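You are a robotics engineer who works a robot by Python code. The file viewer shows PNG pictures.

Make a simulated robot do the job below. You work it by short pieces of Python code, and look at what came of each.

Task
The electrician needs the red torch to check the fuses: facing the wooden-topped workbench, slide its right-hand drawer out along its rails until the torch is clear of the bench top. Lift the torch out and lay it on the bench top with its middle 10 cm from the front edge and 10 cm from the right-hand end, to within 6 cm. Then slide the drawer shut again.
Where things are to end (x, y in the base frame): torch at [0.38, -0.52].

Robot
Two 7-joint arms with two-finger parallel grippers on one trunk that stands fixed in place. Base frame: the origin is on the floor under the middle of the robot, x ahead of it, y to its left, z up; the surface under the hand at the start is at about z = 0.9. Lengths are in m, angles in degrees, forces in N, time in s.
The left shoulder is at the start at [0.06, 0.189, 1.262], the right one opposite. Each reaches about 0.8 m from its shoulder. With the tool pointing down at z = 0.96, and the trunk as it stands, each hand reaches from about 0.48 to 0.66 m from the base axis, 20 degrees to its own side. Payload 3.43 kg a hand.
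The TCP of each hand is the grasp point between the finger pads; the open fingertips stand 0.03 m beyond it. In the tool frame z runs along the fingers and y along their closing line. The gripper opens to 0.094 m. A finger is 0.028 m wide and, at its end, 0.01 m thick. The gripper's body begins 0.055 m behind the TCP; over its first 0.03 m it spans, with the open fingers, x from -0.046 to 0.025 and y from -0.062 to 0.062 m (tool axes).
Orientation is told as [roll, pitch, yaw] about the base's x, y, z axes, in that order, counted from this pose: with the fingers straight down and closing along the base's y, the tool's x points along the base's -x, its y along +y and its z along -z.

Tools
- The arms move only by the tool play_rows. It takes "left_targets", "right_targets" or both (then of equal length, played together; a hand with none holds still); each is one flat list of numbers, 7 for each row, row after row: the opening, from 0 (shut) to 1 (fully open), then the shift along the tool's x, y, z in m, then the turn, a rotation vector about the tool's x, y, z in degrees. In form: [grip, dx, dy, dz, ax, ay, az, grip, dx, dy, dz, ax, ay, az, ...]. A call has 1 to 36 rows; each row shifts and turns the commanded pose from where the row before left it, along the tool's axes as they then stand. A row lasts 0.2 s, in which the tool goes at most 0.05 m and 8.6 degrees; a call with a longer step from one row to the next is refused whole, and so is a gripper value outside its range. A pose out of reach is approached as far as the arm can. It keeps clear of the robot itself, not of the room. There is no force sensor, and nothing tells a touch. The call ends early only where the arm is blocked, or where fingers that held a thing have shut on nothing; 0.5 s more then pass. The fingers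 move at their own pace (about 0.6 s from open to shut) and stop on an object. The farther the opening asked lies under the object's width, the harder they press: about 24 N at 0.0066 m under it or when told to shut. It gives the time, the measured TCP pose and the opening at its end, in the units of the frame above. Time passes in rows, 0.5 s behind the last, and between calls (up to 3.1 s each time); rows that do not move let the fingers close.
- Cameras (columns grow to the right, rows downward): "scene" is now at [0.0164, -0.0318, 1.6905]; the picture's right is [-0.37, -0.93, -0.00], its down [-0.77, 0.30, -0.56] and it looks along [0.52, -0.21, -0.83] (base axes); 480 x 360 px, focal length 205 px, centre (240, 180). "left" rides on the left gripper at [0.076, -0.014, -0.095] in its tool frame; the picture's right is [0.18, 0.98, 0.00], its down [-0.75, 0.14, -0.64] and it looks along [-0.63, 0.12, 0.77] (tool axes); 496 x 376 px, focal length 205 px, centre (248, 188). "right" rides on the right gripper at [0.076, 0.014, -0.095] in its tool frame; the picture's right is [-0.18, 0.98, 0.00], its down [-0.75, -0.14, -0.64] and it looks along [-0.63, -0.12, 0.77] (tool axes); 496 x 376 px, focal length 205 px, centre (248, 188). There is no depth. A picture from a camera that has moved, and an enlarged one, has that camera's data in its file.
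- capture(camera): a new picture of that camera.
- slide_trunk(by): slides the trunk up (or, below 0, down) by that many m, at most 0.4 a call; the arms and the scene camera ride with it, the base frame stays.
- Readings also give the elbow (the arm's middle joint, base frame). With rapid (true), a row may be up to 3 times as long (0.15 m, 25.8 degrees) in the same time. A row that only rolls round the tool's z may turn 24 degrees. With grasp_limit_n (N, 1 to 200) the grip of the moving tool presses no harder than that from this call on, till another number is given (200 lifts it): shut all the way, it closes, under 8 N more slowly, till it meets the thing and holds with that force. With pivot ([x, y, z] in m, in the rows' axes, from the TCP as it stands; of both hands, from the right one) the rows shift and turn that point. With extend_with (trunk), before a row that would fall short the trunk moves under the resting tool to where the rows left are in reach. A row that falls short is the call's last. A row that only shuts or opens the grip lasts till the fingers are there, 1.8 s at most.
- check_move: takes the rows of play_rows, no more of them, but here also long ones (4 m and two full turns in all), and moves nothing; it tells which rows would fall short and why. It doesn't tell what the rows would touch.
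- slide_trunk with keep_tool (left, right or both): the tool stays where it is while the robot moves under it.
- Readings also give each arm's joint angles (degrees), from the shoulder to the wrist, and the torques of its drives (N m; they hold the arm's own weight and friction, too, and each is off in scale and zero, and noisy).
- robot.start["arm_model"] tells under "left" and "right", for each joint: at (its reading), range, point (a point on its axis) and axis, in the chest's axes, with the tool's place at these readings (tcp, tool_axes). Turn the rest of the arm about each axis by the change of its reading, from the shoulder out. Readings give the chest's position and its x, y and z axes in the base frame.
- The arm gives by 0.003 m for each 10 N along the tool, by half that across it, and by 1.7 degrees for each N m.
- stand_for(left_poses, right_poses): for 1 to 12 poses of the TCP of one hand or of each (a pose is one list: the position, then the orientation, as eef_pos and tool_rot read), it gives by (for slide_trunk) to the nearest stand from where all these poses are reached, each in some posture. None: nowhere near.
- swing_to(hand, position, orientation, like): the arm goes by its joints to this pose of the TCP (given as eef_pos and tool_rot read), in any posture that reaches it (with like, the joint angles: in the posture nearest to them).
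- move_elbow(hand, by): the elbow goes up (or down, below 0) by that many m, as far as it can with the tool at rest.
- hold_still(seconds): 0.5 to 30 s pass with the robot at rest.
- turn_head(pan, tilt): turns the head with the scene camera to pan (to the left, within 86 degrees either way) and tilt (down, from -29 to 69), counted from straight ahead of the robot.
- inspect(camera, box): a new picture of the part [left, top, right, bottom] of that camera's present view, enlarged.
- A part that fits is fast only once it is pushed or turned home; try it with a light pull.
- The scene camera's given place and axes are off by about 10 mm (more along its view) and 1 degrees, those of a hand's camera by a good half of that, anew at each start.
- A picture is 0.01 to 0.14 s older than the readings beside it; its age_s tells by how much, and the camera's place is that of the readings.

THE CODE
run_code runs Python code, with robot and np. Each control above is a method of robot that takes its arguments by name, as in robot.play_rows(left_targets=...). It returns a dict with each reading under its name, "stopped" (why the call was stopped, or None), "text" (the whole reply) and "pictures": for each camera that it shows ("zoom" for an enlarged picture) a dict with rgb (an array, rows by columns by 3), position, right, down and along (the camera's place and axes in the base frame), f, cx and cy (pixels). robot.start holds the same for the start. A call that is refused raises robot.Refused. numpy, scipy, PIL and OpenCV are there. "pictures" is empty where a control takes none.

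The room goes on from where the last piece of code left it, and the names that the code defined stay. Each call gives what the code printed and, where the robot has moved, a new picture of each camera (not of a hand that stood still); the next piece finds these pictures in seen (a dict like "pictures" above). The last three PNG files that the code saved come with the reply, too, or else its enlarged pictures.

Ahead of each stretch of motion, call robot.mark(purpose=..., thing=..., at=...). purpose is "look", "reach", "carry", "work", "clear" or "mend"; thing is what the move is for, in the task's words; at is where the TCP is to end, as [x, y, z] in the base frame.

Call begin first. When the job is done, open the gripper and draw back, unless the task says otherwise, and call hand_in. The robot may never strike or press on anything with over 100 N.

Request:
begin()

```text
The code runs in /workdir/runs/start0.
time_s: 0.0
left_eef_pos: [0.409, -0.066, 1.1366]
left_tool_rot: [0.1, 0.1, 0.1]
left_opening: 0.0941
left_joint angles: [-36.0, 32.4, 4.3, 96.2, 0.0, 47.1, 36.0]
left_joint torques: [0.79, -18.48, -6.65, -5.89, -0.05, 0.03, 0.11]
left_elbow: [0.2297, 0.0659, 1.5024]
right_eef_pos: [0.3409, -0.4394, 1.1623]
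right_tool_rot: [0.2, 0.1, 0.0]
right_opening: 0.094
right_joint angles: [41.7, 12.4, 22.7, 97.8, 0.0, 47.1, -41.7]
right_joint torques: [0.35, -10.56, -8.18, -4.27, 0.04, 0.01, 0.02]
right_elbow: [0.1757, -0.2919, 1.5239]
trunk travel left (down, up): [-0.834, 0.156]
chest position: [0.0013, -0.0026, 1.2618]
chest axes: [[1.0, 0.0, -0.0013], [0.0, 1.0, 0.0014], [0.0013, -0.0014, 1.0]]
head pan, tilt: [-21.6, 55.7]
at 0 s; pictures: scene, right, left
```

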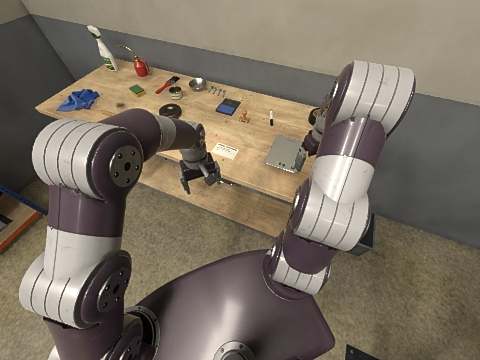

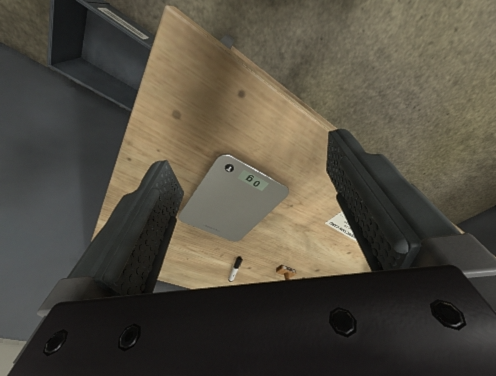

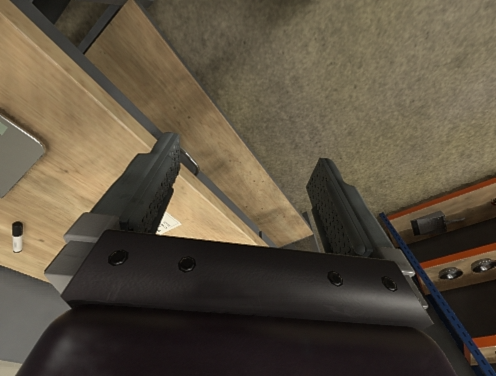

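```python
import numpy as np, cv2
from PIL import Image
S=robot.start
print(S.keys())
for k,p in S['pictures'].items():
    print(k,{a:(np.round(p[a],4).tolist() if a!='rgb' else p[a].shape) for a in p})
print(S['arm_model'])
def up(p,name,s=2):
    im=Image.fromarray(p['rgb']); im=im.resize((im.width*s,im.height*s),Image.LANCZOS); im.save(name)
for k,p in S['pictures'].items(): up(p,f'{k}0.png',3)
```

```text
dict_keys(['stopped', 'text', 'time_s', 'left_eef_pos', 'left_tool_rot', 'left_opening', 'left_joint angles', 'left_joint torques', 'left_elbow', 'right_eef_pos', 'right_tool_rot', 'right_opening', 'right_joint angles', 'right_joint torques', 'right_elbow', 'trunk travel left (down, up)', 'chest position', 'chest axes', 'head pan, tilt', 'pictures', 'arm_model'])
scene {'position': [0.0164, -0.0318, 1.6905], 'right': [-0.3679, -0.9299, -0.0008], 'down': [-0.7691, 0.3048, -0.5617], 'along': [0.5226, -0.206, -0.8273], 'f': 205.0, 'cx': 240.0, 'cy': 180.0, 'age_s': 0.039, 'rgb': (360, 480, 3)}
right {'position': [0.2655, -0.4266, 1.2568], 'right': [0.185, 0.9827, -0.0007], 'down': [0.7545, -0.1416, 0.641], 'along': [0.6298, -0.119, -0.7676], 'f': 205.4, 'cx': 248.0, 'cy': 188.0, 'age_s': 0.036, 'rgb': (376, 496, 3)}
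left {'position': [0.3305, -0.0801, 1.2326], 'right': [-0.1847, 0.9828, 0.0021], 'down': [0.7541, 0.1403, 0.6415], 'along': [0.6302, 0.1201, -0.7671], 'f': 205.4, 'cx': 248.0, 'cy': 188.0, 'age_s': 0.038, 'rgb': (376, 496, 3)}
{'left': {'at': [-36.04, 32.43, 4.25, 96.19, 0.01, 47.1, 36.02], 'range': [[-129.0, 129.0], [-18.0, 155.0], [-26.0, 95.0], [2.0, 147.0], [-164.0, 164.0], [-115.0, 55.0], [-172.0, 172.0]], 'point': [[0.0585, 0.1905, -0.0998], [0.0584, 0.1906, 0.0002], [0.127, 0.1407, 0.1344], [0.2261, 0.0687, 0.2412], [0.2965, 0.0175, 0.2079], [0.4057, -0.062, 0.083], [0.4058, -0.0621, 0.013]], 'axis': [[-0.0013, 0.0014, 1.0], [0.5883, 0.8086, -0.0004], [0.5883, 0.8086, -0.0004], [0.5883, 0.8086, -0.0004], [-0.5935, 0.4321, 0.679], [0.5882, 0.8087, -0.0005], [-0.0016, 0.0018, 1.0]], 'slides': [False, False, False, False, False, False, False], 'tcp': [0.406, -0.0624, -0.122], 'tool_axes': [[-1.0, 0.0001, -0.0016], [0.0001, 1.0, -0.0018], [0.0016, -0.0018, -1.0]]}, 'right': {'at': [41.7, 12.36, 22.66, 97.83, -0.01, 47.13, -41.69], 'range': [[-129.0, 129.0], [-18.0, 155.0], [-26.0, 95.0], [2.0, 147.0], [-164.0, 164.0], [-115.0, 55.0], [-172.0, 172.0]], 'point': [[0.0585, -0.1872, -0.0993], [0.0584, -0.1871, 0.0007], [0.0835, -0.2094, 0.1559], [0.1726, -0.2888, 0.2662], [0.2376, -0.3467, 0.233], [0.3385, -0.4366, 0.1081], [0.3386, -0.4368, 0.0381]], 'axis': [[0.0013, -0.0014, -1.0], [0.6653, 0.7466, -0.0002], [0.6653, 0.7466, -0.0002], [0.6653, 0.7466, -0.0002], [0.5483, -0.4887, -0.6786], [0.6651, 0.7467, -0.0004], [0.0015, -0.0019, -1.0]], 'slides': [False, False, False, False, False, False, False], 'tcp': [0.3388, -0.437, -0.0969], 'tool_axes': [[-1.0, 0.0001, -0.0015], [0.0001, 1.0, -0.0019], [0.0015, -0.0019, -1.0]]}}
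at 0 s; pictures: scene0.png, right0.png, left0.png
```

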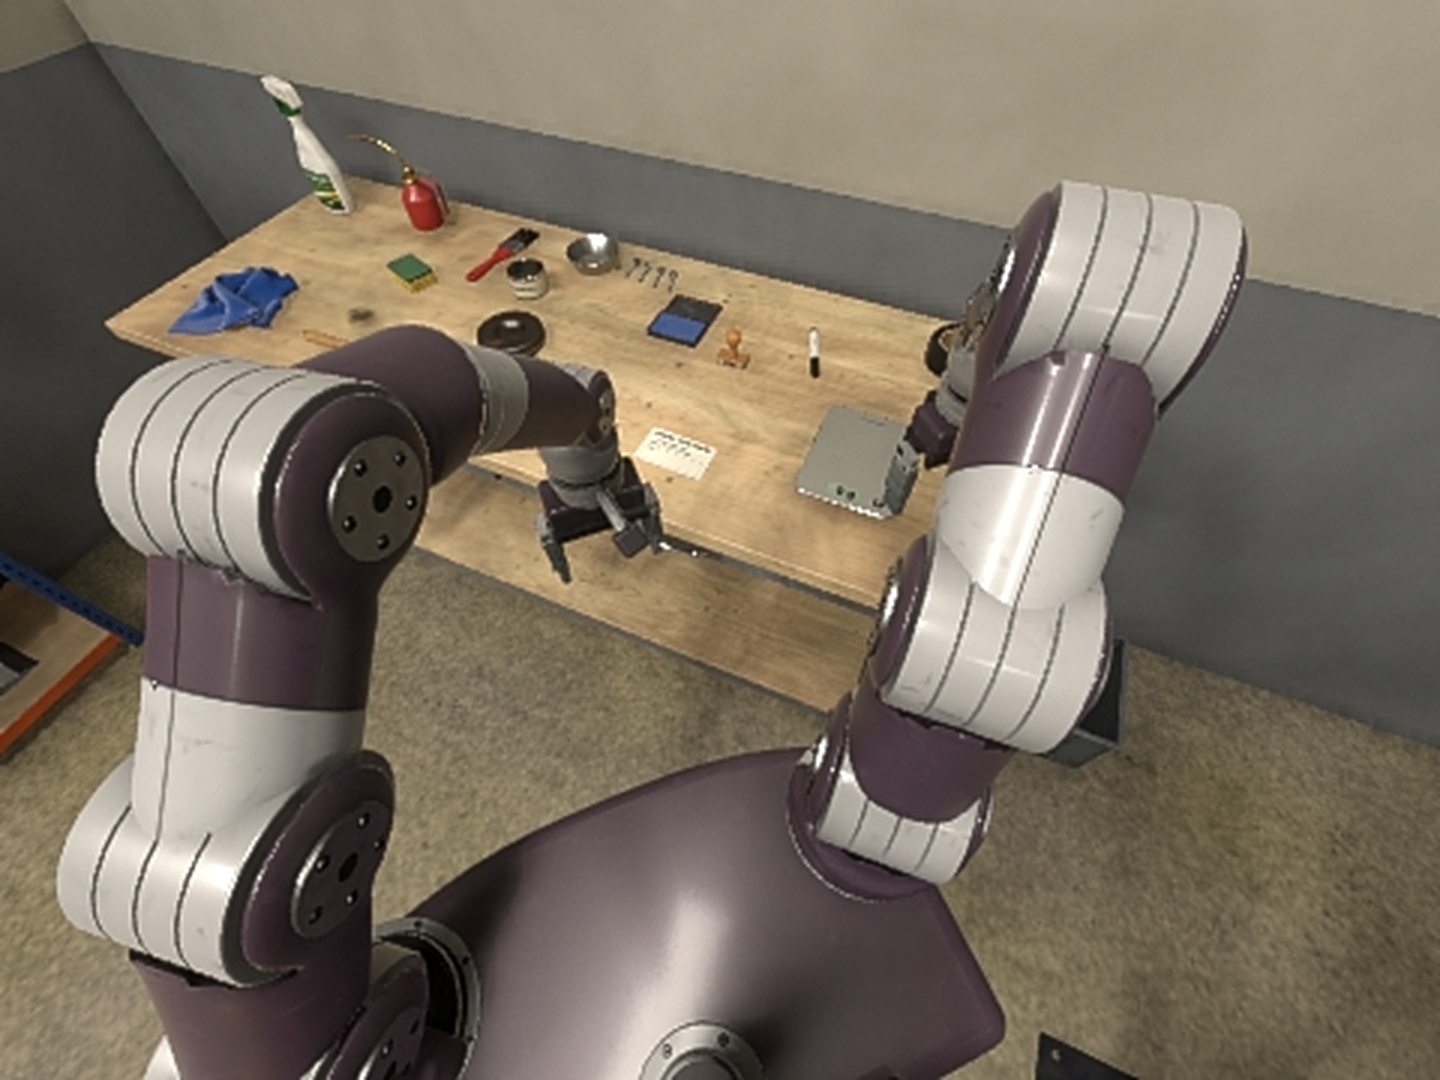

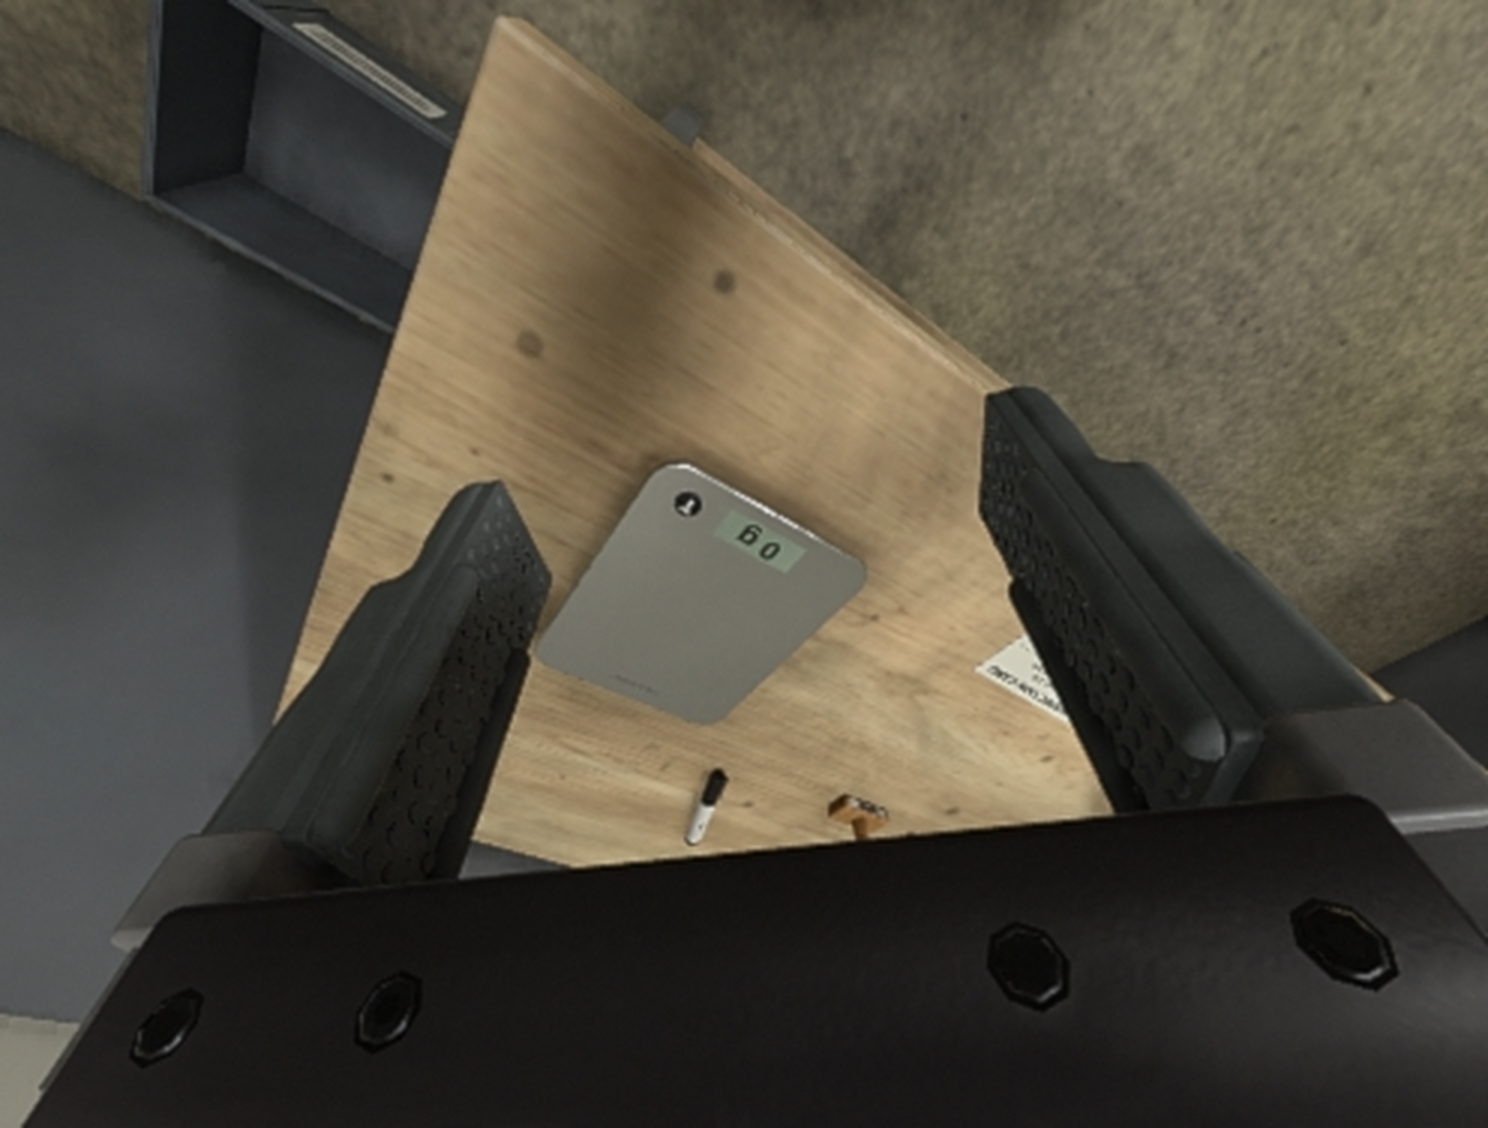

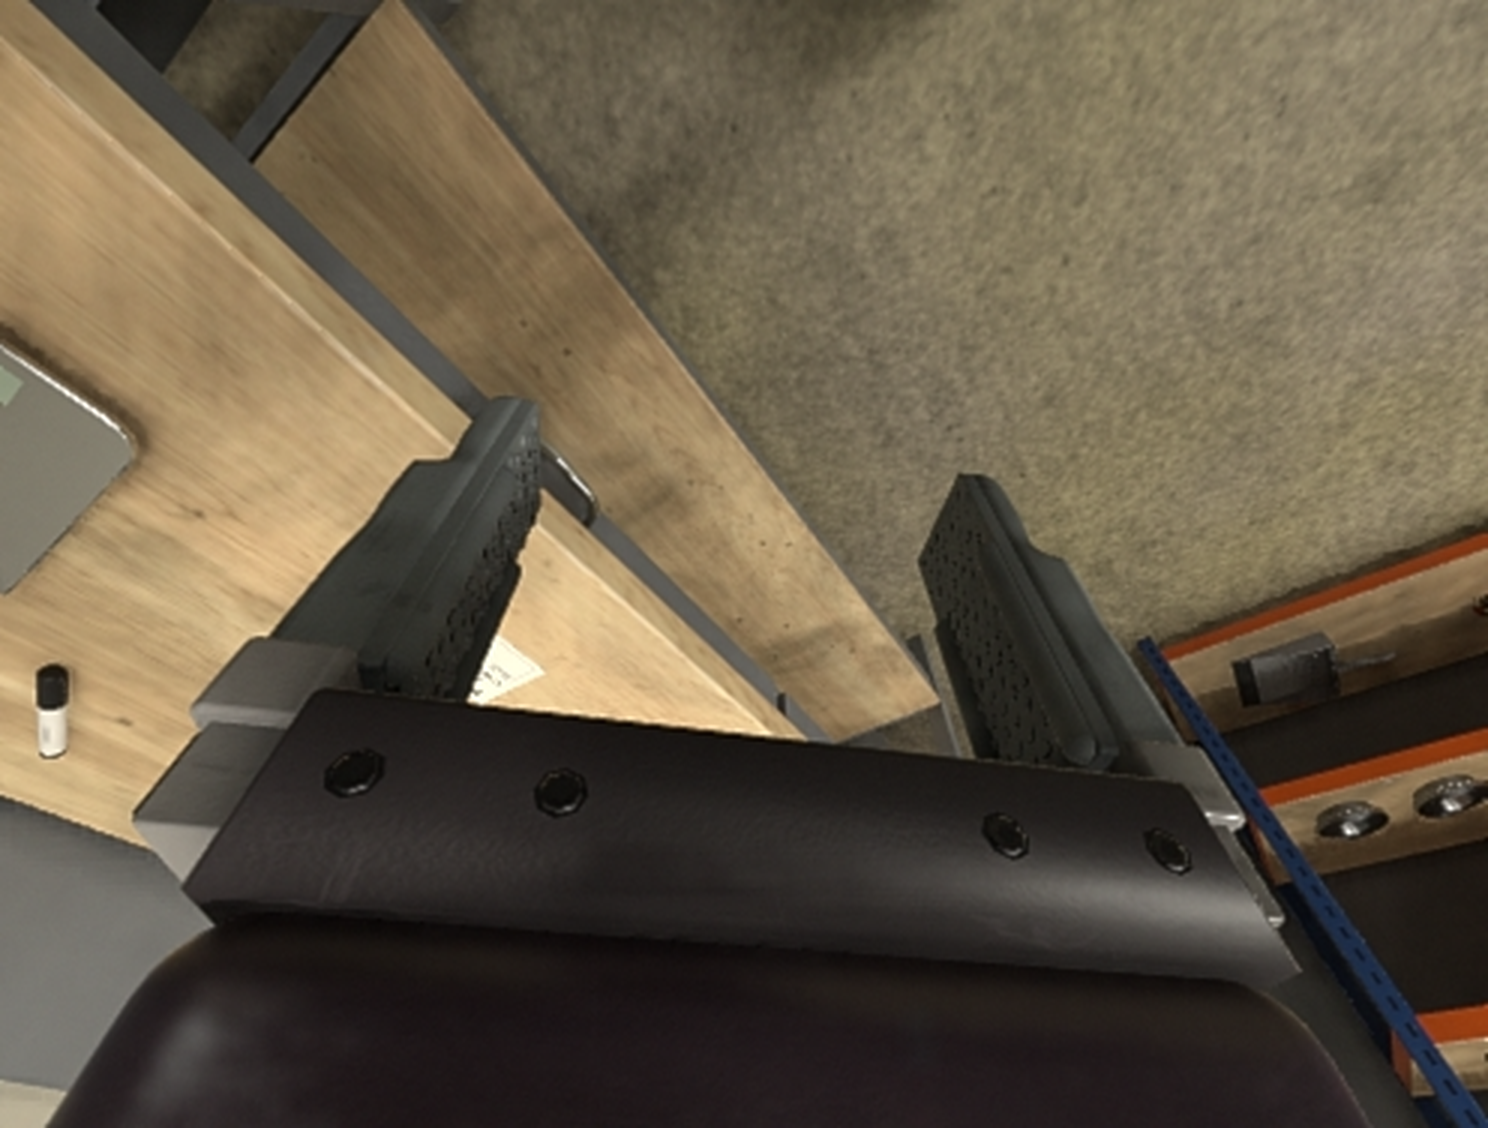

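```python
def ray(p,u,v):
    d=np.array(p['along'])+np.array(p['right'])*(u-p['cx'])/p['f']+np.array(p['down'])*(v-p['cy'])/p['f']
    return np.array(p['position']),d/np.linalg.norm(d)
def onz(p,u,v,z):
    o,d=ray(p,u,v); return o+d*(z-o[2])/d[2]
def proj(p,X):
    d=np.array(X)-np.array(p['position'])
    z=d@np.array(p['along'])
    return np.array([p['cx']+p['f']*(d@np.array(p['right']))/z,p['cy']+p['f']*(d@np.array(p['down']))/z])
def tri(*rs):
    A=np.zeros((3,3));b=np.zeros(3)
    for o,d in rs:
        M=np.eye(3)-np.outer(d,d);A+=M;b+=M@o
    X=np.linalg.solve(A,b)
    return X,[float(np.linalg.norm(np.cross(X-o,d))) for o,d in rs]
P0=S['pictures']
np.set_printoptions(precision=4,suppress=True)
for z in (0.9,):
    print('scene edge',[onz(P0['scene'],u/3,v/3,z) for u,v in [(108,322),(670,522),(880,590),(330,175)]])
    print('right edge',[onz(P0['right'],u/3,v/3,z) for u,v in [(499,17),(740,205),(985,395),(275,720)]])
    print('left edge',[onz(P0['left'],u/3,v/3,z) for u,v in [(0,37),(450,450),(770,735)]])
z1=robot.inspect(camera='scene',box=[180,150,300,240])['pictures']['zoom']; Image.fromarray(z1['rgb']).save('z1.png')
z2=robot.inspect(camera='left',box=[140,110,240,185])['pictures']['zoom']; Image.fromarray(z2['rgb']).save('z2.png')
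z3=robot.inspect(camera='scene',box=[20,20,340,260])['pictures']['zoom']; Image.fromarray(z3['rgb']).save('z3.png')
print(z1['rgb'].shape,z1['f'],z1['cx'],z1['cy'])
```

```text
scene edge [array([1.4796, 0.7384, 0.9   ]), array([ 0.577 , -0.1676,  0.9   ]), array([ 0.3463, -0.4149,  0.9   ]), array([1.9587, 0.2931, 0.9   ])]
right edge [array([ 0.2352, -0.5291,  0.9   ]), array([ 0.3246, -0.44  ,  0.9   ]), array([ 0.4527, -0.3116,  0.9   ]), array([ 0.6667, -0.9592,  0.9   ])]
left edge [array([ 0.383 , -0.3795,  0.9   ]), array([ 0.5476, -0.2207,  0.9   ]), array([0.8001, 0.0331, 0.9   ])]
(360, 480, 3) 820.0 240.0 120.0
at 0 s; pictures: z1.png, z2.png, z3.png
```

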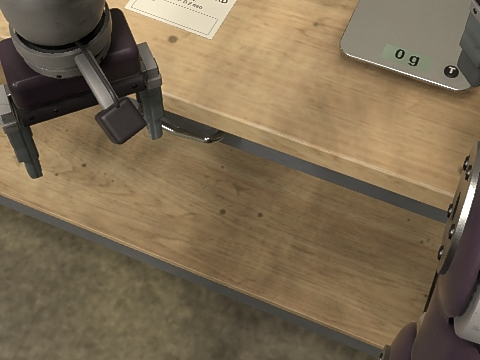

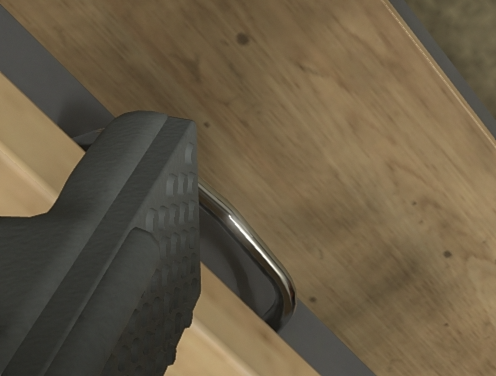

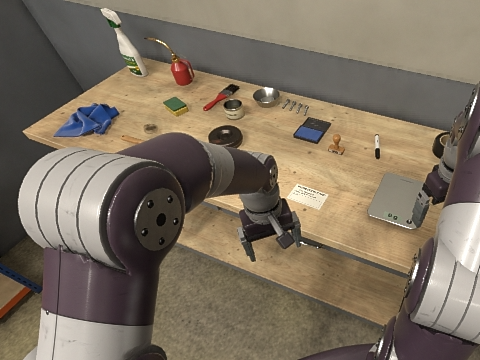

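```python
def zoom(cam,box,name,s=2):
    z=robot.inspect(camera=cam,box=box)['pictures']['zoom']; up(z,name,s); return z
zs=zoom('scene',[200,160,260,205],'zs.png')
zl=zoom('left',[135,120,217,182],'zl.png')
zc=zoom('scene',[195,125,275,185],'zc.png')
# pen tip (black end), stamp, scale corner
print('pen',tri(ray(P0['scene'],815/3,374/3),ray(P0['right'],718/3,772/3),ray(P0['left'],52/3,668/3)))
print('pen2',tri(ray(P0['scene'],813/3,329/3),ray(P0['right'],692/3,842/3),ray(P0['left'],52/3,755/3)))
print('scale corner',tri(ray(P0['scene'],796/3,489/3),ray(P0['right'],866/3,570/3),ray(P0['left'],135/3,445/3)))
print('card',tri(ray(P0['scene'],718/3,448/3),ray(P0['right'],976/3,668/3)))
```

```text
pen (array([ 0.8025, -0.5461,  0.9101]), [0.013118187222784438, 0.011752303349952104, 0.0025557750990311823])
pen2 (array([ 0.9206, -0.5988,  0.9176]), [0.014769331531397357, 0.014736735754576149, 0.0007790677030607153])
scale corner (array([ 0.5658, -0.3885,  0.9112]), [0.011648041915695543, 0.006251976754364177, 0.005764166164048743])
card (array([ 0.7074, -0.3015,  0.8962]), [0.006795780273161557, 0.006795780273161746])
at 0 s; pictures: zs.png, zl.png, zc.png
```

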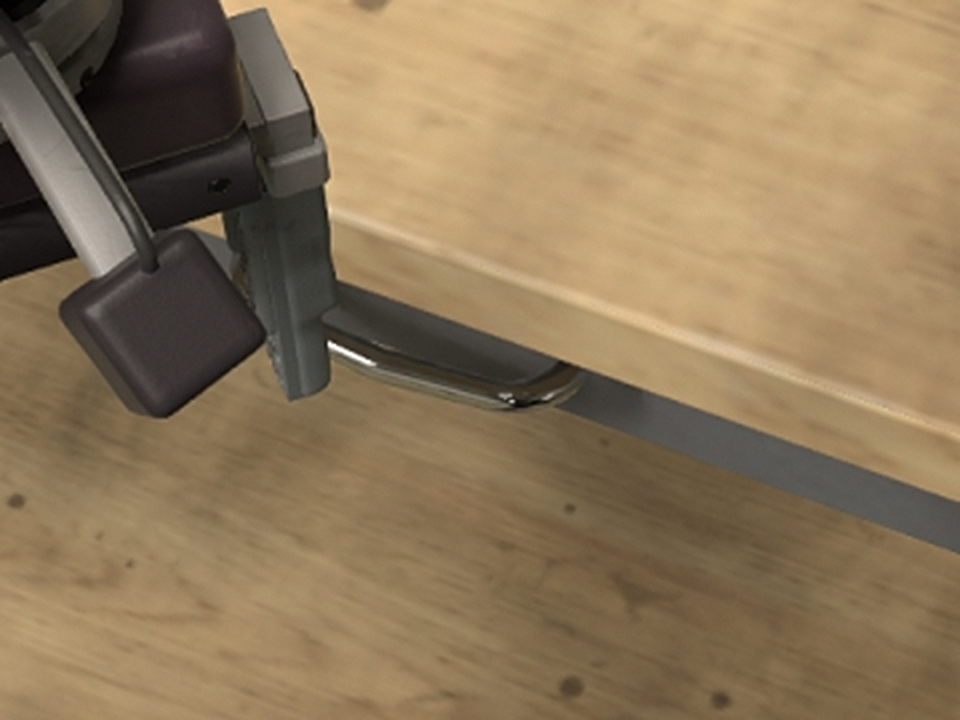

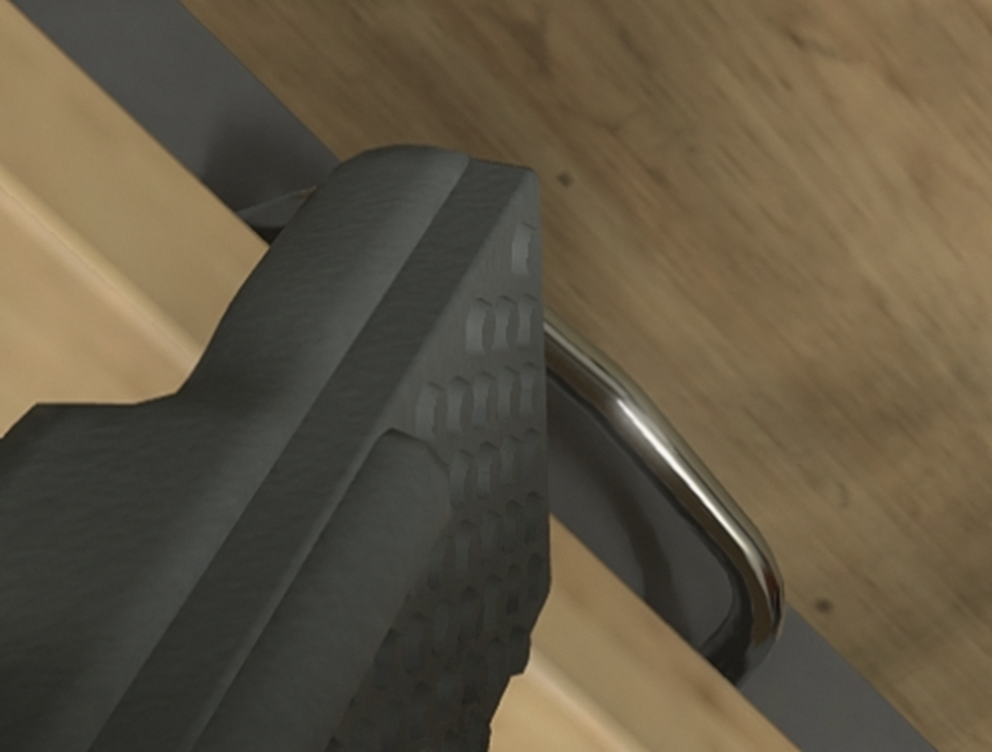

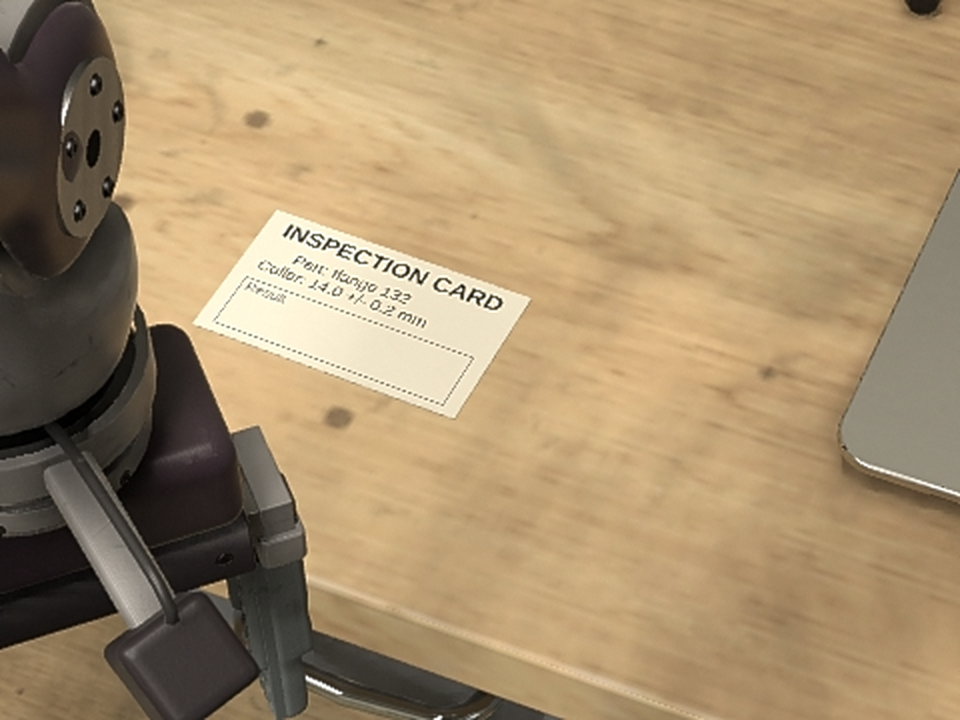

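```python
C0=np.array([0.236,-0.529,0.9]); e=np.array([1,1,0])/2**.5; o=np.array([-1,1,0])/2**.5; Z=np.array([0,0,1.])
def B(X): X=np.array(X)-C0; return np.array([X@e,X@o,X[2]+0.9])
def W(a,b,z): return C0+a*e+b*o+(z-0.9)*Z
def ono(p,u,v,b):
    oo,d=ray(p,u,v); t=(b-(oo-C0)@o)/(d@o); return oo+t*d
for nm,p,pts in [('L',zl,{'top':(100,275),'under':(150,130),'drawerbot':(260,80),'barmid':(600,372),'farcorner':(762,580),'farpost':(725,668),'nearpost':(255,222)}),
                 ('S',zs,{'top':(650,322),'under':(650,392),'drawerbot':(650,438),'barmid':(365,360),'nearcorner':(515,398),'nearpost':(575,372)})]:
    for k,(u,v) in pts.items():
        print(nm,k,[B(ono(p,u/2,v/2,b)) for b in (0.02,0,-0.02,-0.04)])
za=zoom('left',[0,0,165,125],'za.png')
zb=zoom('left',[220,190,330,273],'zb.png')
zr=zoom('right',[140,0,340,152],'zr.png')
```

```text
L top [array([0.419 , 0.02  , 0.9267]), array([ 0.422 , -0.    ,  0.9001]), array([ 0.425 , -0.02  ,  0.8736]), array([ 0.428 , -0.04  ,  0.8471])]
L under [array([0.4121, 0.02  , 0.8934]), array([0.4145, 0.    , 0.8639]), array([ 0.4169, -0.02  ,  0.8345]), array([ 0.4193, -0.04  ,  0.8051])]
L drawerbot [array([0.4189, 0.02  , 0.8628]), array([ 0.4219, -0.    ,  0.8307]), array([ 0.4249, -0.02  ,  0.7986]), array([ 0.4279, -0.04  ,  0.7665])]
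L barmid [array([0.488 , 0.02  , 0.8526]), array([0.497 , 0.    , 0.8196]), array([ 0.506 , -0.02  ,  0.7867]), array([ 0.515 , -0.04  ,  0.7537])]
L farcorner [array([0.5314, 0.02  , 0.8637]), array([0.5441, 0.    , 0.8317]), array([ 0.5569, -0.02  ,  0.7997]), array([ 0.5696, -0.04  ,  0.7677])]
L farpost [array([0.5298, 0.02  , 0.8919]), array([ 0.5424, -0.    ,  0.8624]), array([ 0.5551, -0.02  ,  0.8328]), array([ 0.5677, -0.04  ,  0.8033])]
L nearpost [array([0.4303, 0.02  , 0.8919]), array([0.4343, 0.    , 0.8624]), array([ 0.4383, -0.02  ,  0.8328]), array([ 0.4423, -0.04  ,  0.8033])]
S top [array([0.4047, 0.02  , 0.9095]), array([ 0.4133, -0.    ,  0.8774]), array([ 0.4218, -0.02  ,  0.8454]), array([ 0.4304, -0.04  ,  0.8133])]
S under [array([0.4046, 0.02  , 0.8725]), array([ 0.4132, -0.    ,  0.8389]), array([ 0.4218, -0.02  ,  0.8053]), array([ 0.4303, -0.04  ,  0.7717])]
S drawerbot [array([0.4046, 0.02  , 0.8469]), array([ 0.4132, -0.    ,  0.8122]), array([ 0.4217, -0.02  ,  0.7776]), array([ 0.4303, -0.04  ,  0.7429])]
S barmid [array([0.502 , 0.02  , 0.8313]), array([0.5146, 0.    , 0.796 ]), array([ 0.5272, -0.02  ,  0.7607]), array([ 0.5397, -0.04  ,  0.7254])]
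S nearcorner [array([0.4499, 0.02  , 0.8414]), array([ 0.4603, -0.    ,  0.8065]), array([ 0.4707, -0.02  ,  0.7716]), array([ 0.4811, -0.04  ,  0.7368])]
S nearpost [array([0.4291, 0.02  , 0.8685]), array([0.4387, 0.    , 0.8348]), array([ 0.4482, -0.02  ,  0.801 ]), array([ 0.4578, -0.04  ,  0.7672])]
at 0 s; pictures: za.png, zb.png, zr.png
```

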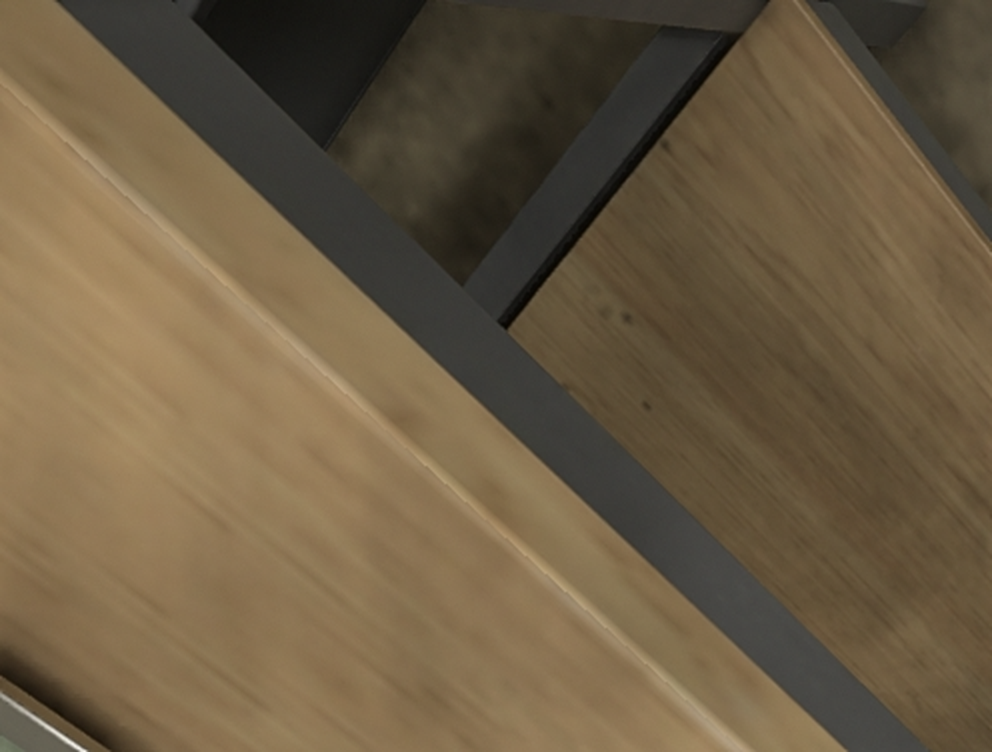

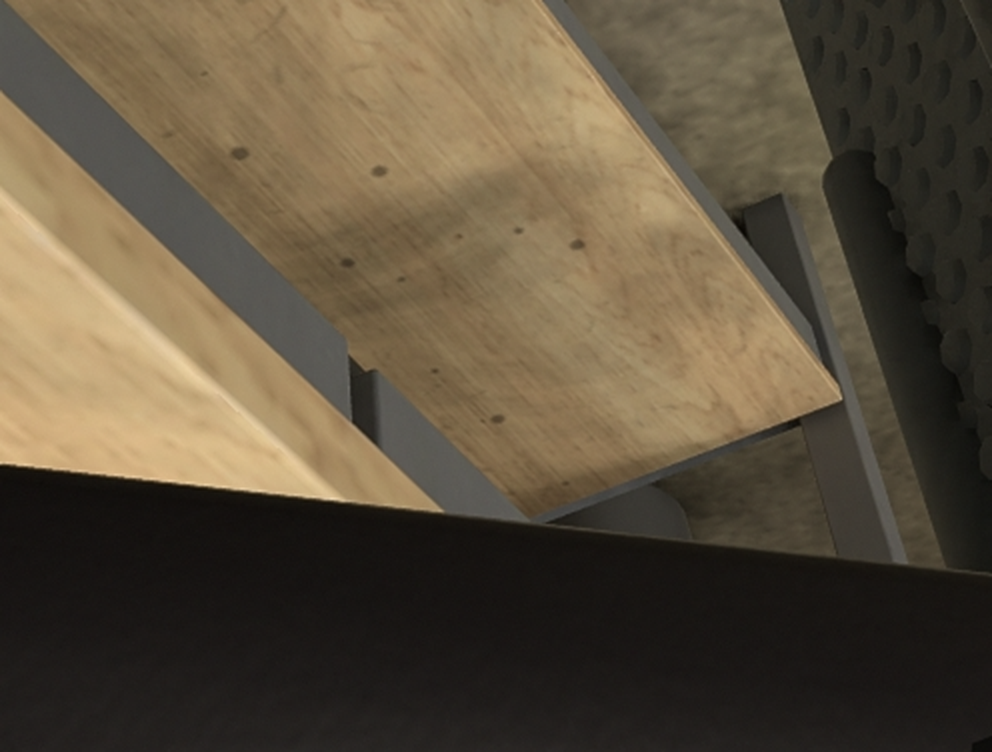

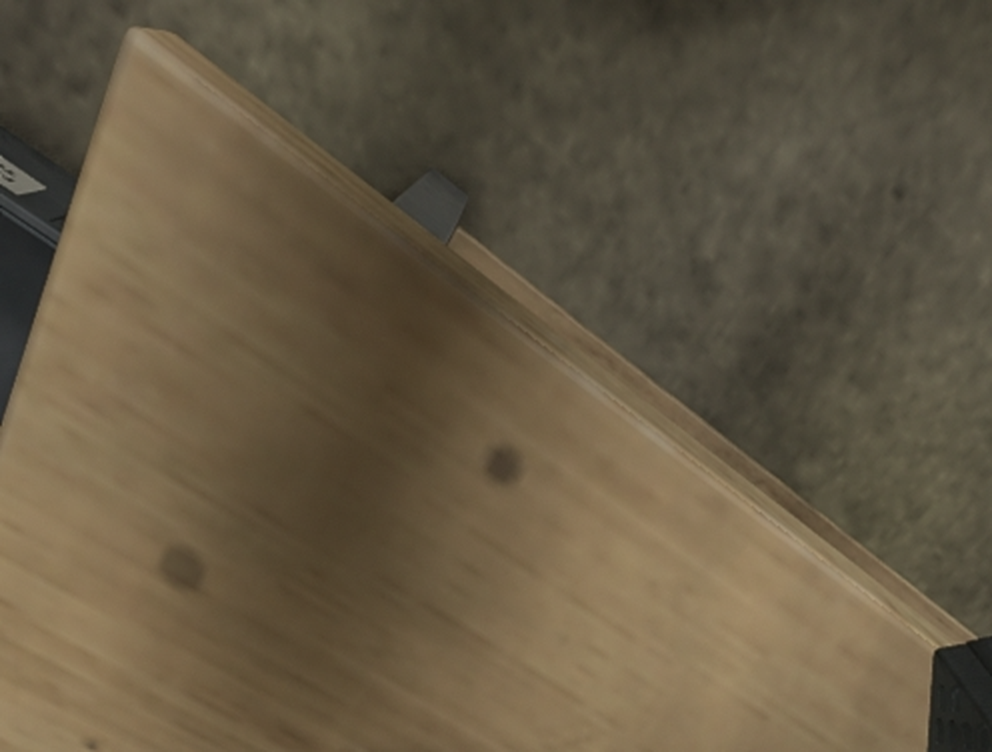

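```python
from scipy.spatial.transform import Rotation as Rot, Slerp
R0=np.diag([-1.,1,-1])
def Rof(rpy): return Rot.from_euler('xyz',rpy,degrees=True).as_matrix()@R0
def rpyof(R): return Rot.from_matrix(R@R0.T).as_euler('xyz',degrees=True)
def pose(r,h): return np.array(r[h+'_eef_pos']),Rof(r[h+'_tool_rot'])
def torows(p,R,seq):
    out=[]
    for g,p2,R2 in seq:
        out+= [float(g)]+(R.T@(p2-p)).tolist()+Rot.from_matrix(R.T@R2).as_rotvec(degrees=True).tolist()
        p,R=p2,R2
    return out
def ease(n,ramp=2):
    w=np.array([min(1,(i+1)/(ramp+1),(n-i)/(ramp+1)) for i in range(n)]); return np.cumsum(w)/w.sum()
def line(p,R,p2,R2,g,g2,n,ramp=2):
    sl=Slerp([0,1],Rot.from_matrix([R,R2]))
    return [(g+(g2-g)*s,p+(p2-p)*s,sl(min(s,1)).as_matrix()) for s in ease(n,ramp)]
def Rh(th,sg=-1):
    t=np.radians(th); z=-o*np.cos(t)-Z*np.sin(t); x=sg*e; return np.column_stack([x,np.cross(z,x),z])
def mx(rows):
    a=np.array(rows).reshape(-1,7); return len(a),np.linalg.norm(a[:,1:4],axis=1).max(),np.linalg.norm(a[:,4:],axis=1).max()
H=W(0.5,-0.005,0.812)
pl,Rl=pose(S,'left')
for th in (20,30,40):
    R=Rh(th); pre=H-0.10*R[:,2]; gp=H-0.015*R[:,2]
    seq=line(pl,Rl,pre,R,1,.55,12)+line(pre,R,gp,R,.55,.55,3)+line(gp,R,gp+0.36*o,R,.55,.55,9,0)
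    rows=torows(pl,Rl,seq); print(th,mx(rows),rpyof(R))
    print(robot.check_move(left_targets=rows)['text'])
```

```text
20 (24, np.float64(0.042500000000000066), np.float64(8.170140789014129)) [-70.   0.  45.]
left hand would fall short: row 20, 21, 22, 23, 24 (row 20: joint 4, 6 at its end (1 is at the shoulder); short by 0.022 m and 1.0 degrees; another posture of the arm reaches the last pose; with extend_with the robot looks for a place from which the rows are in reach)
30 (24, np.float64(0.04250000000000005), np.float64(7.377391714090188)) [-60.   0.  45.]
left hand would fall short: row 22, 23, 24 (row 22: joint 3, 6 at its end (1 is at the shoulder); short by 0.039 m and 0.0 degrees; another posture of the arm reaches the last pose; with extend_with the robot looks for a place from which the rows are in reach)
40 (24, np.float64(0.042499999999999934), np.float64(6.632155282244069)) [-50.   0.  45.]
left hand would fall short: row 24 (row 24: joint 3, 6 at its end (1 is at the shoulder); short by 0.04 m and 0.0 degrees; another posture of the arm reaches the last pose; with extend_with the robot looks for a place from which the rows are in reach)
at 0 s; pictures: scene
```

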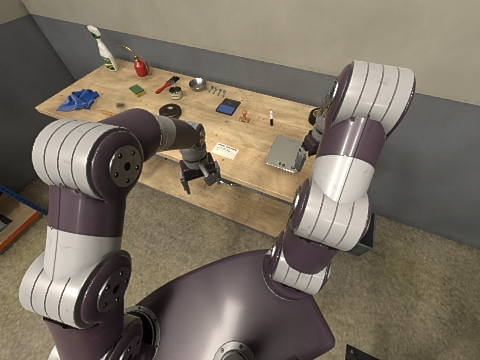

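```python
from scipy.optimize import least_squares
AM=S['arm_model']
def fk(h,q,chest=S['chest position'],axes=S['chest axes']):
    m=AM[h]; R=np.eye(3); t=np.zeros(3); pts=[]
    for i in range(7):
        p=np.array(m['point'][i]); a=np.array(m['axis'][i]); a/=np.linalg.norm(a)
        pts.append(R@p+t)
        Ri=Rot.from_rotvec(a*np.radians(q[i]-m['at'][i])).as_matrix()
        t=R@(p-Ri@p)+t; R=R@Ri
    A=np.array(axes).T; c=np.array(chest)
    return c+A@(R@np.array(m['tcp'])+t), A@R@np.array(m['tool_axes']).T, [c+A@p for p in pts]
def ik(h,p,R,q0,dz=0,w=0.01):
    rg=np.array(AM[h]['range']); ch=np.array(S['chest position'])+[0,0,dz]
    mid=rg.mean(1); half=(rg[:,1]-rg[:,0])/2
    def f(q):
        pp,RR,_=fk(h,q,ch)
        return np.r_[(pp-p)*10,Rot.from_matrix(RR@R.T).as_rotvec()*3,w*((q-mid)/half)**3]
    s=least_squares(f,np.clip(q0,rg[:,0]+.1,rg[:,1]-.1),bounds=(rg[:,0],rg[:,1]))
    return s.x,np.linalg.norm(s.fun[:6])
print(fk('left',S['left_joint angles'])[0],S['left_eef_pos'])
for dz in (0.1,0,-0.1,-0.2):
  for th in (30,40):
    q=np.array(S['left_joint angles']); q[6]=90; R=Rh(th); gp=H-0.015*R[:,2]
    for d in (0,0.2,0.3,0.38):
        q,err=ik('left',gp+d*o,R,q,dz)
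        print(dz,th,d,np.round(q),round(err,3),np.round(fk('left',q,np.array(S['chest position'])+[0,0,dz])[2][3],2))
```

```text
[ 0.4072 -0.0644  1.1391] [0.409, -0.066, 1.1366]
0.1 30 0 [-31. 133. -12.  20. -32. -22. 113.] 0.429 [0.26 0.07 1.14]
0.1 30 0.2 [-19. 104.  28.  51. -25. -62.  89.] 0.0 [0.3  0.1  1.19]
0.1 30 0.3 [ -6.  97.  48.  49. -35. -71.  81.] 0.0 [0.28 0.16 1.19]
0.1 30 0.38 [ 16.  98.  52.  52. -52. -72.  70.] 0.0 [0.26 0.24 1.19]
0.1 40 0 [-31. 130. -12.  20. -55. -12. 136.] 0.383 [0.27 0.06 1.15]
0.1 40 0.2 [-21.  98.  25.  60. -23. -53.  89.] 0.0 [0.31 0.09 1.23]
0.1 40 0.3 [-10.  90.  46.  59. -30. -63.  80.] 0.0 [0.3  0.15 1.22]
0.1 40 0.38 [  8.  91.  52.  62. -42. -67.  69.] 0.0 [0.29 0.22 1.21]
0 30 0 [-30. 105.   6.  38. -26. -30. 105.] 0.0 [0.31 0.04 1.13]
0 30 0.2 [-19.  73.  49.  64. -24. -66.  87.] 0.0 [0.31 0.1  1.19]
0 30 0.3 [ -6.  71.  58.  72. -34. -77.  77.] 0.0 [0.31 0.16 1.19]
0 30 0.38 [ 16.  75.  58.  79. -50. -78.  62.] 0.0 [0.3  0.25 1.17]
0 40 0 [-31. 101.   4.  40. -38. -18. 117.] 0.0 [0.32 0.03 1.16]
0 40 0.2 [-21.  79.  24.  87. -21. -59.  86.] 0.0 [0.34 0.08 1.23]
0 40 0.3 [-10.  66.  52.  82. -28. -68.  77.] 0.0 [0.32 0.14 1.22]
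0 40 0.38 [  8.  69.  56.  87. -40. -72.  64.] 0.0 [0.32 0.22 1.2 ]
-0.1 30 0 [-30.  78.  16.  60. -22. -35. 101.] 0.0 [0.33 0.03 1.15]
-0.1 30 0.2 [-19.  51.  51.  85. -24. -67.  87.] 0.0 [0.32 0.1  1.19]
-0.1 30 0.3 [ -6.  48.  60.  94. -34. -78.  76.] 0.0 [0.32 0.16 1.19]
-0.1 30 0.38 [ 16.  52.  61. 101. -50. -80.  60.] 0.0 [0.31 0.26 1.17]
-0.1 40 0 [-31.  77.  11.  61. -31. -21. 110.] 0.0 [0.33 0.03 1.17]
-0.1 40 0.2 [-21.  52.  38.  95. -22. -55.  87.] 0.0 [0.32 0.09 1.23]
-0.1 40 0.3 [-10.  43.  55. 101. -29. -66.  78.] 0.0 [0.32 0.14 1.22]
-0.1 40 0.38 [  8.  44.  60. 106. -40. -72.  64.] 0.0 [0.31 0.22 1.2 ]
-0.2 30 0 [-30.  61.  15.  75. -24. -33. 103.] 0.0 [0.32 0.04 1.14]
-0.2 30 0.2 [-19.  33.  46. 104. -25. -62.  89.] 0.0 [0.29 0.11 1.19]
-0.2 30 0.3 [ -6.  25.  58. 113. -35. -73.  80.] 0.0 [0.29 0.16 1.19]
-0.2 30 0.38 [ 16.  24.  64. 119. -51. -75.  66.] 0.0 [0.28 0.25 1.18]
-0.2 40 0 [-31.  61.  10.  74. -37. -18. 116.] 0.0 [0.32 0.03 1.16]
-0.2 40 0.2 [-21.  30.  39. 107. -25. -47.  92.] 0.0 [0.28 0.1  1.22]
-0.2 40 0.3 [-10.  20.  53. 117. -31. -58.  84.] 0.0 [0.27 0.15 1.23]
-0.2 40 0.38 [  8.  16.  60. 124. -43. -63.  72.] 0.0 [0.26 0.22 1.22]
at 0 s; pictures: none, as the robot has not moved
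```

```python
th=27; R=Rh(th); pre=H-0.10*R[:,2]
q0=np.array(S['left_joint angles'])
qp,err=ik('left',pre,R,[-27,85,30,55,-22,-50,95]); print(np.round(qp,1),err,pre)
for s in np.linspace(0,1,9):
    p,RR,_=fk('left',q0+(qp-q0)*s)
    tips=[B(p+RR@np.array([sx*.014,sy*.057,.03])) for sx in(-1,1) for sy in (-1,1)]
    print(round(s,2),B(p),min(t[1] for t in tips).round(3))
gp=H-0.015*R[:,2]
seq=[]
for s in ease(14):
    p,RR,_=fk('left',q0+(qp-q0)*s); seq.append((1-0.55*s,p,RR))
seqA=list(seq)
seq+=line(pre,R,gp,R,.45,.45,3)+line(gp,R,gp+0.36*o,R,.45,.45,9,0)
rows=torows(pl,Rl,seq); print(mx(rows)); print(robot.check_move(left_targets=rows)['text'])
```

```text
[-27.1  83.4  19.3  67.8 -19.7 -54.1  93.6] 2.259851035447275e-06 [ 0.5301 -0.116   0.8574]
0.0 [0.4495 0.2075 1.1391] 0.157
0.12 [0.4702 0.1674 1.0944] 0.111
0.25 [0.4879 0.1331 1.0516] 0.071
0.38 [0.5016 0.1054 1.0109] 0.041
0.5 [0.5108 0.0848 0.9728] 0.019
0.62 [0.515  0.0719 0.9379] 0.007
0.75 [0.5143 0.0673 0.9066] 0.005
0.88 [0.5091 0.0713 0.8796] 0.014
1.0 [0.5    0.0841 0.8574] 0.031
(26, np.float64(0.042499999999999954), np.float64(7.177104651644468))
every row is in reach
at 0 s; pictures: scene
```

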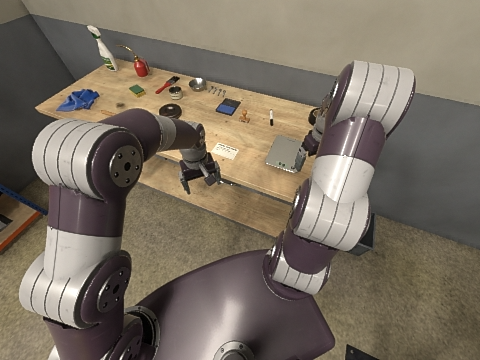

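```python
pre=H-0.11*R[:,2]
qp,err=ik('left',pre,R,qp)
seqA=[]
for s in ease(13):
    qi=q0+(qp-q0)*s; pt=pl+(pre-pl)*s
    so=least_squares(lambda x:np.r_[(fk('left',np.r_[x,qi[4:]])[0]-pt)*100,(x-qi[:4])*0.002],qi[:4])
    p,RR,_=fk('left',np.r_[so.x,qi[4:]])
    seqA.append((1-0.55*s,pt,RR))
    tips=[B(pt+RR@np.array([sx*.014,sy*.06,.03])) for sx in(-1,1) for sy in (-1,1)]
    print(round(s,2),B(pt),min(t[1] for t in tips).round(3),rpyof(RR).round())
seqA[-1]=(0.45,pre,R)
seq=seqA+line(pre,R,gp,R,.45,.45,3)+line(gp,R,gp+0.38*o,R,.45,.45,9,0)
rows=torows(pl,Rl,seq); print(mx(rows)); print(robot.check_move(left_targets=rows)['text'])
```

```text
0.03 [0.4512 0.2017 1.1283] 0.148 [-1. -1.  1.]
0.09 [0.4543 0.1949 1.1116] 0.138 [-2. -4.  4.]
0.18 [0.4589 0.1847 1.0867] 0.125 [-5. -8.  8.]
0.27 [0.4634 0.1745 1.0617] 0.111 [ -9. -11.  12.]
0.36 [0.468  0.1643 1.0367] 0.099 [-14. -13.  16.]
0.45 [0.4726 0.1541 1.0118] 0.087 [-19. -14.  21.]
0.55 [0.4771 0.1439 0.9868] 0.076 [-25. -14.  26.]
0.64 [0.4817 0.1338 0.9618] 0.066 [-32. -13.  31.]
0.73 [0.4863 0.1236 0.9368] 0.057 [-39. -11.  35.]
0.82 [0.4909 0.1134 0.9119] 0.049 [-46.  -8.  39.]
0.91 [0.4954 0.1032 0.8869] 0.043 [-54.  -4.  43.]
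0.97 [0.4985 0.0964 0.8703] 0.04 [-60.  -1.  44.]
1.0 [0.5    0.093  0.8619] 0.039 [-63.  -0.  45.]
(25, np.float64(0.04749999999999997), np.float64(9.115493975932571))
every row is in reach
at 0 s; pictures: scene
```

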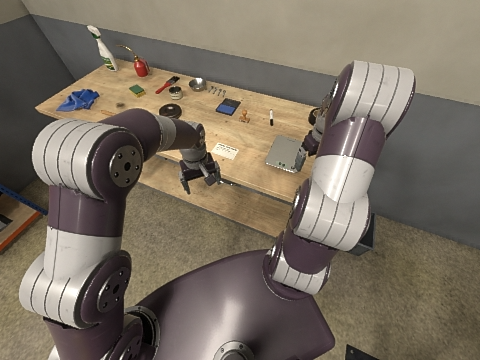

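```python
seqA=[]
for s in ease(15):
    qi=q0+(qp-q0)*s; pt=pl+(pre-pl)*s
    so=least_squares(lambda x:np.r_[(fk('left',np.r_[x,qi[4:]])[0]-pt)*100,(x-qi[:4])*0.002],qi[:4])
    seqA.append((1-0.55*s,pt,fk('left',np.r_[so.x,qi[4:]])[1]))
seqA[-1]=(0.45,pre,R)
rows=torows(pl,Rl,seqA); print(mx(rows))
robot.mark(purpose='reach',thing='right-hand drawer handle',at=gp.tolist())
r=robot.play_rows(left_targets=rows); print(r['text'])
print(pre,rpyof(R))
P1={k:robot.capture(camera=k)['pictures'][k] for k in ('left','scene')}
up(P1['left'],'l1.png',3); up(P1['scene'],'s1.png',3)
```

```text
(15, np.float64(0.02314386188287356), np.float64(7.8871637738547085))
time_s: 4.1
left_eef_pos: [0.5223, -0.1093, 0.8646]
left_tool_rot: [-62.9, -0.2, 44.6]
left_opening: 0.0423
left_joint angles: [-26.6, 84.9, 12.3, 77.2, -19.7, -57.7, 91.9]
left_joint torques: [0.8, -22.15, -5.92, -3.13, -0.04, -0.71, 0.1]
left_elbow: [0.3392, 0.0485, 1.2213]
right_eef_pos: [0.3409, -0.4397, 1.162]
right_tool_rot: [0.2, 0.1, 0.0]
right_opening: 0.094
right_joint angles: [41.8, 10.3, 27.3, 94.9, 0.0, 47.5, -41.8]
right_joint torques: [0.44, -10.52, -8.26, -4.22, 0.02, 0.0, 0.02]
right_elbow: [0.1749, -0.2903, 1.5255]
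left joints allow a turn about the tool's z of: [260.0, -80.0]
trunk travel left (down, up): [-0.834, 0.156]
chest position: [0.0015, -0.0017, 1.2645]
chest axes: [[1.0, 0.0, -0.0016], [0.0, 1.0, 0.0014], [0.0016, -0.0014, 1.0]]
head pan, tilt: [-21.6, 55.7]
[ 0.5238 -0.1097  0.8619] [-63.   0.  45.]
at 4 s; pictures: scene, left, l1.png, s1.png
```

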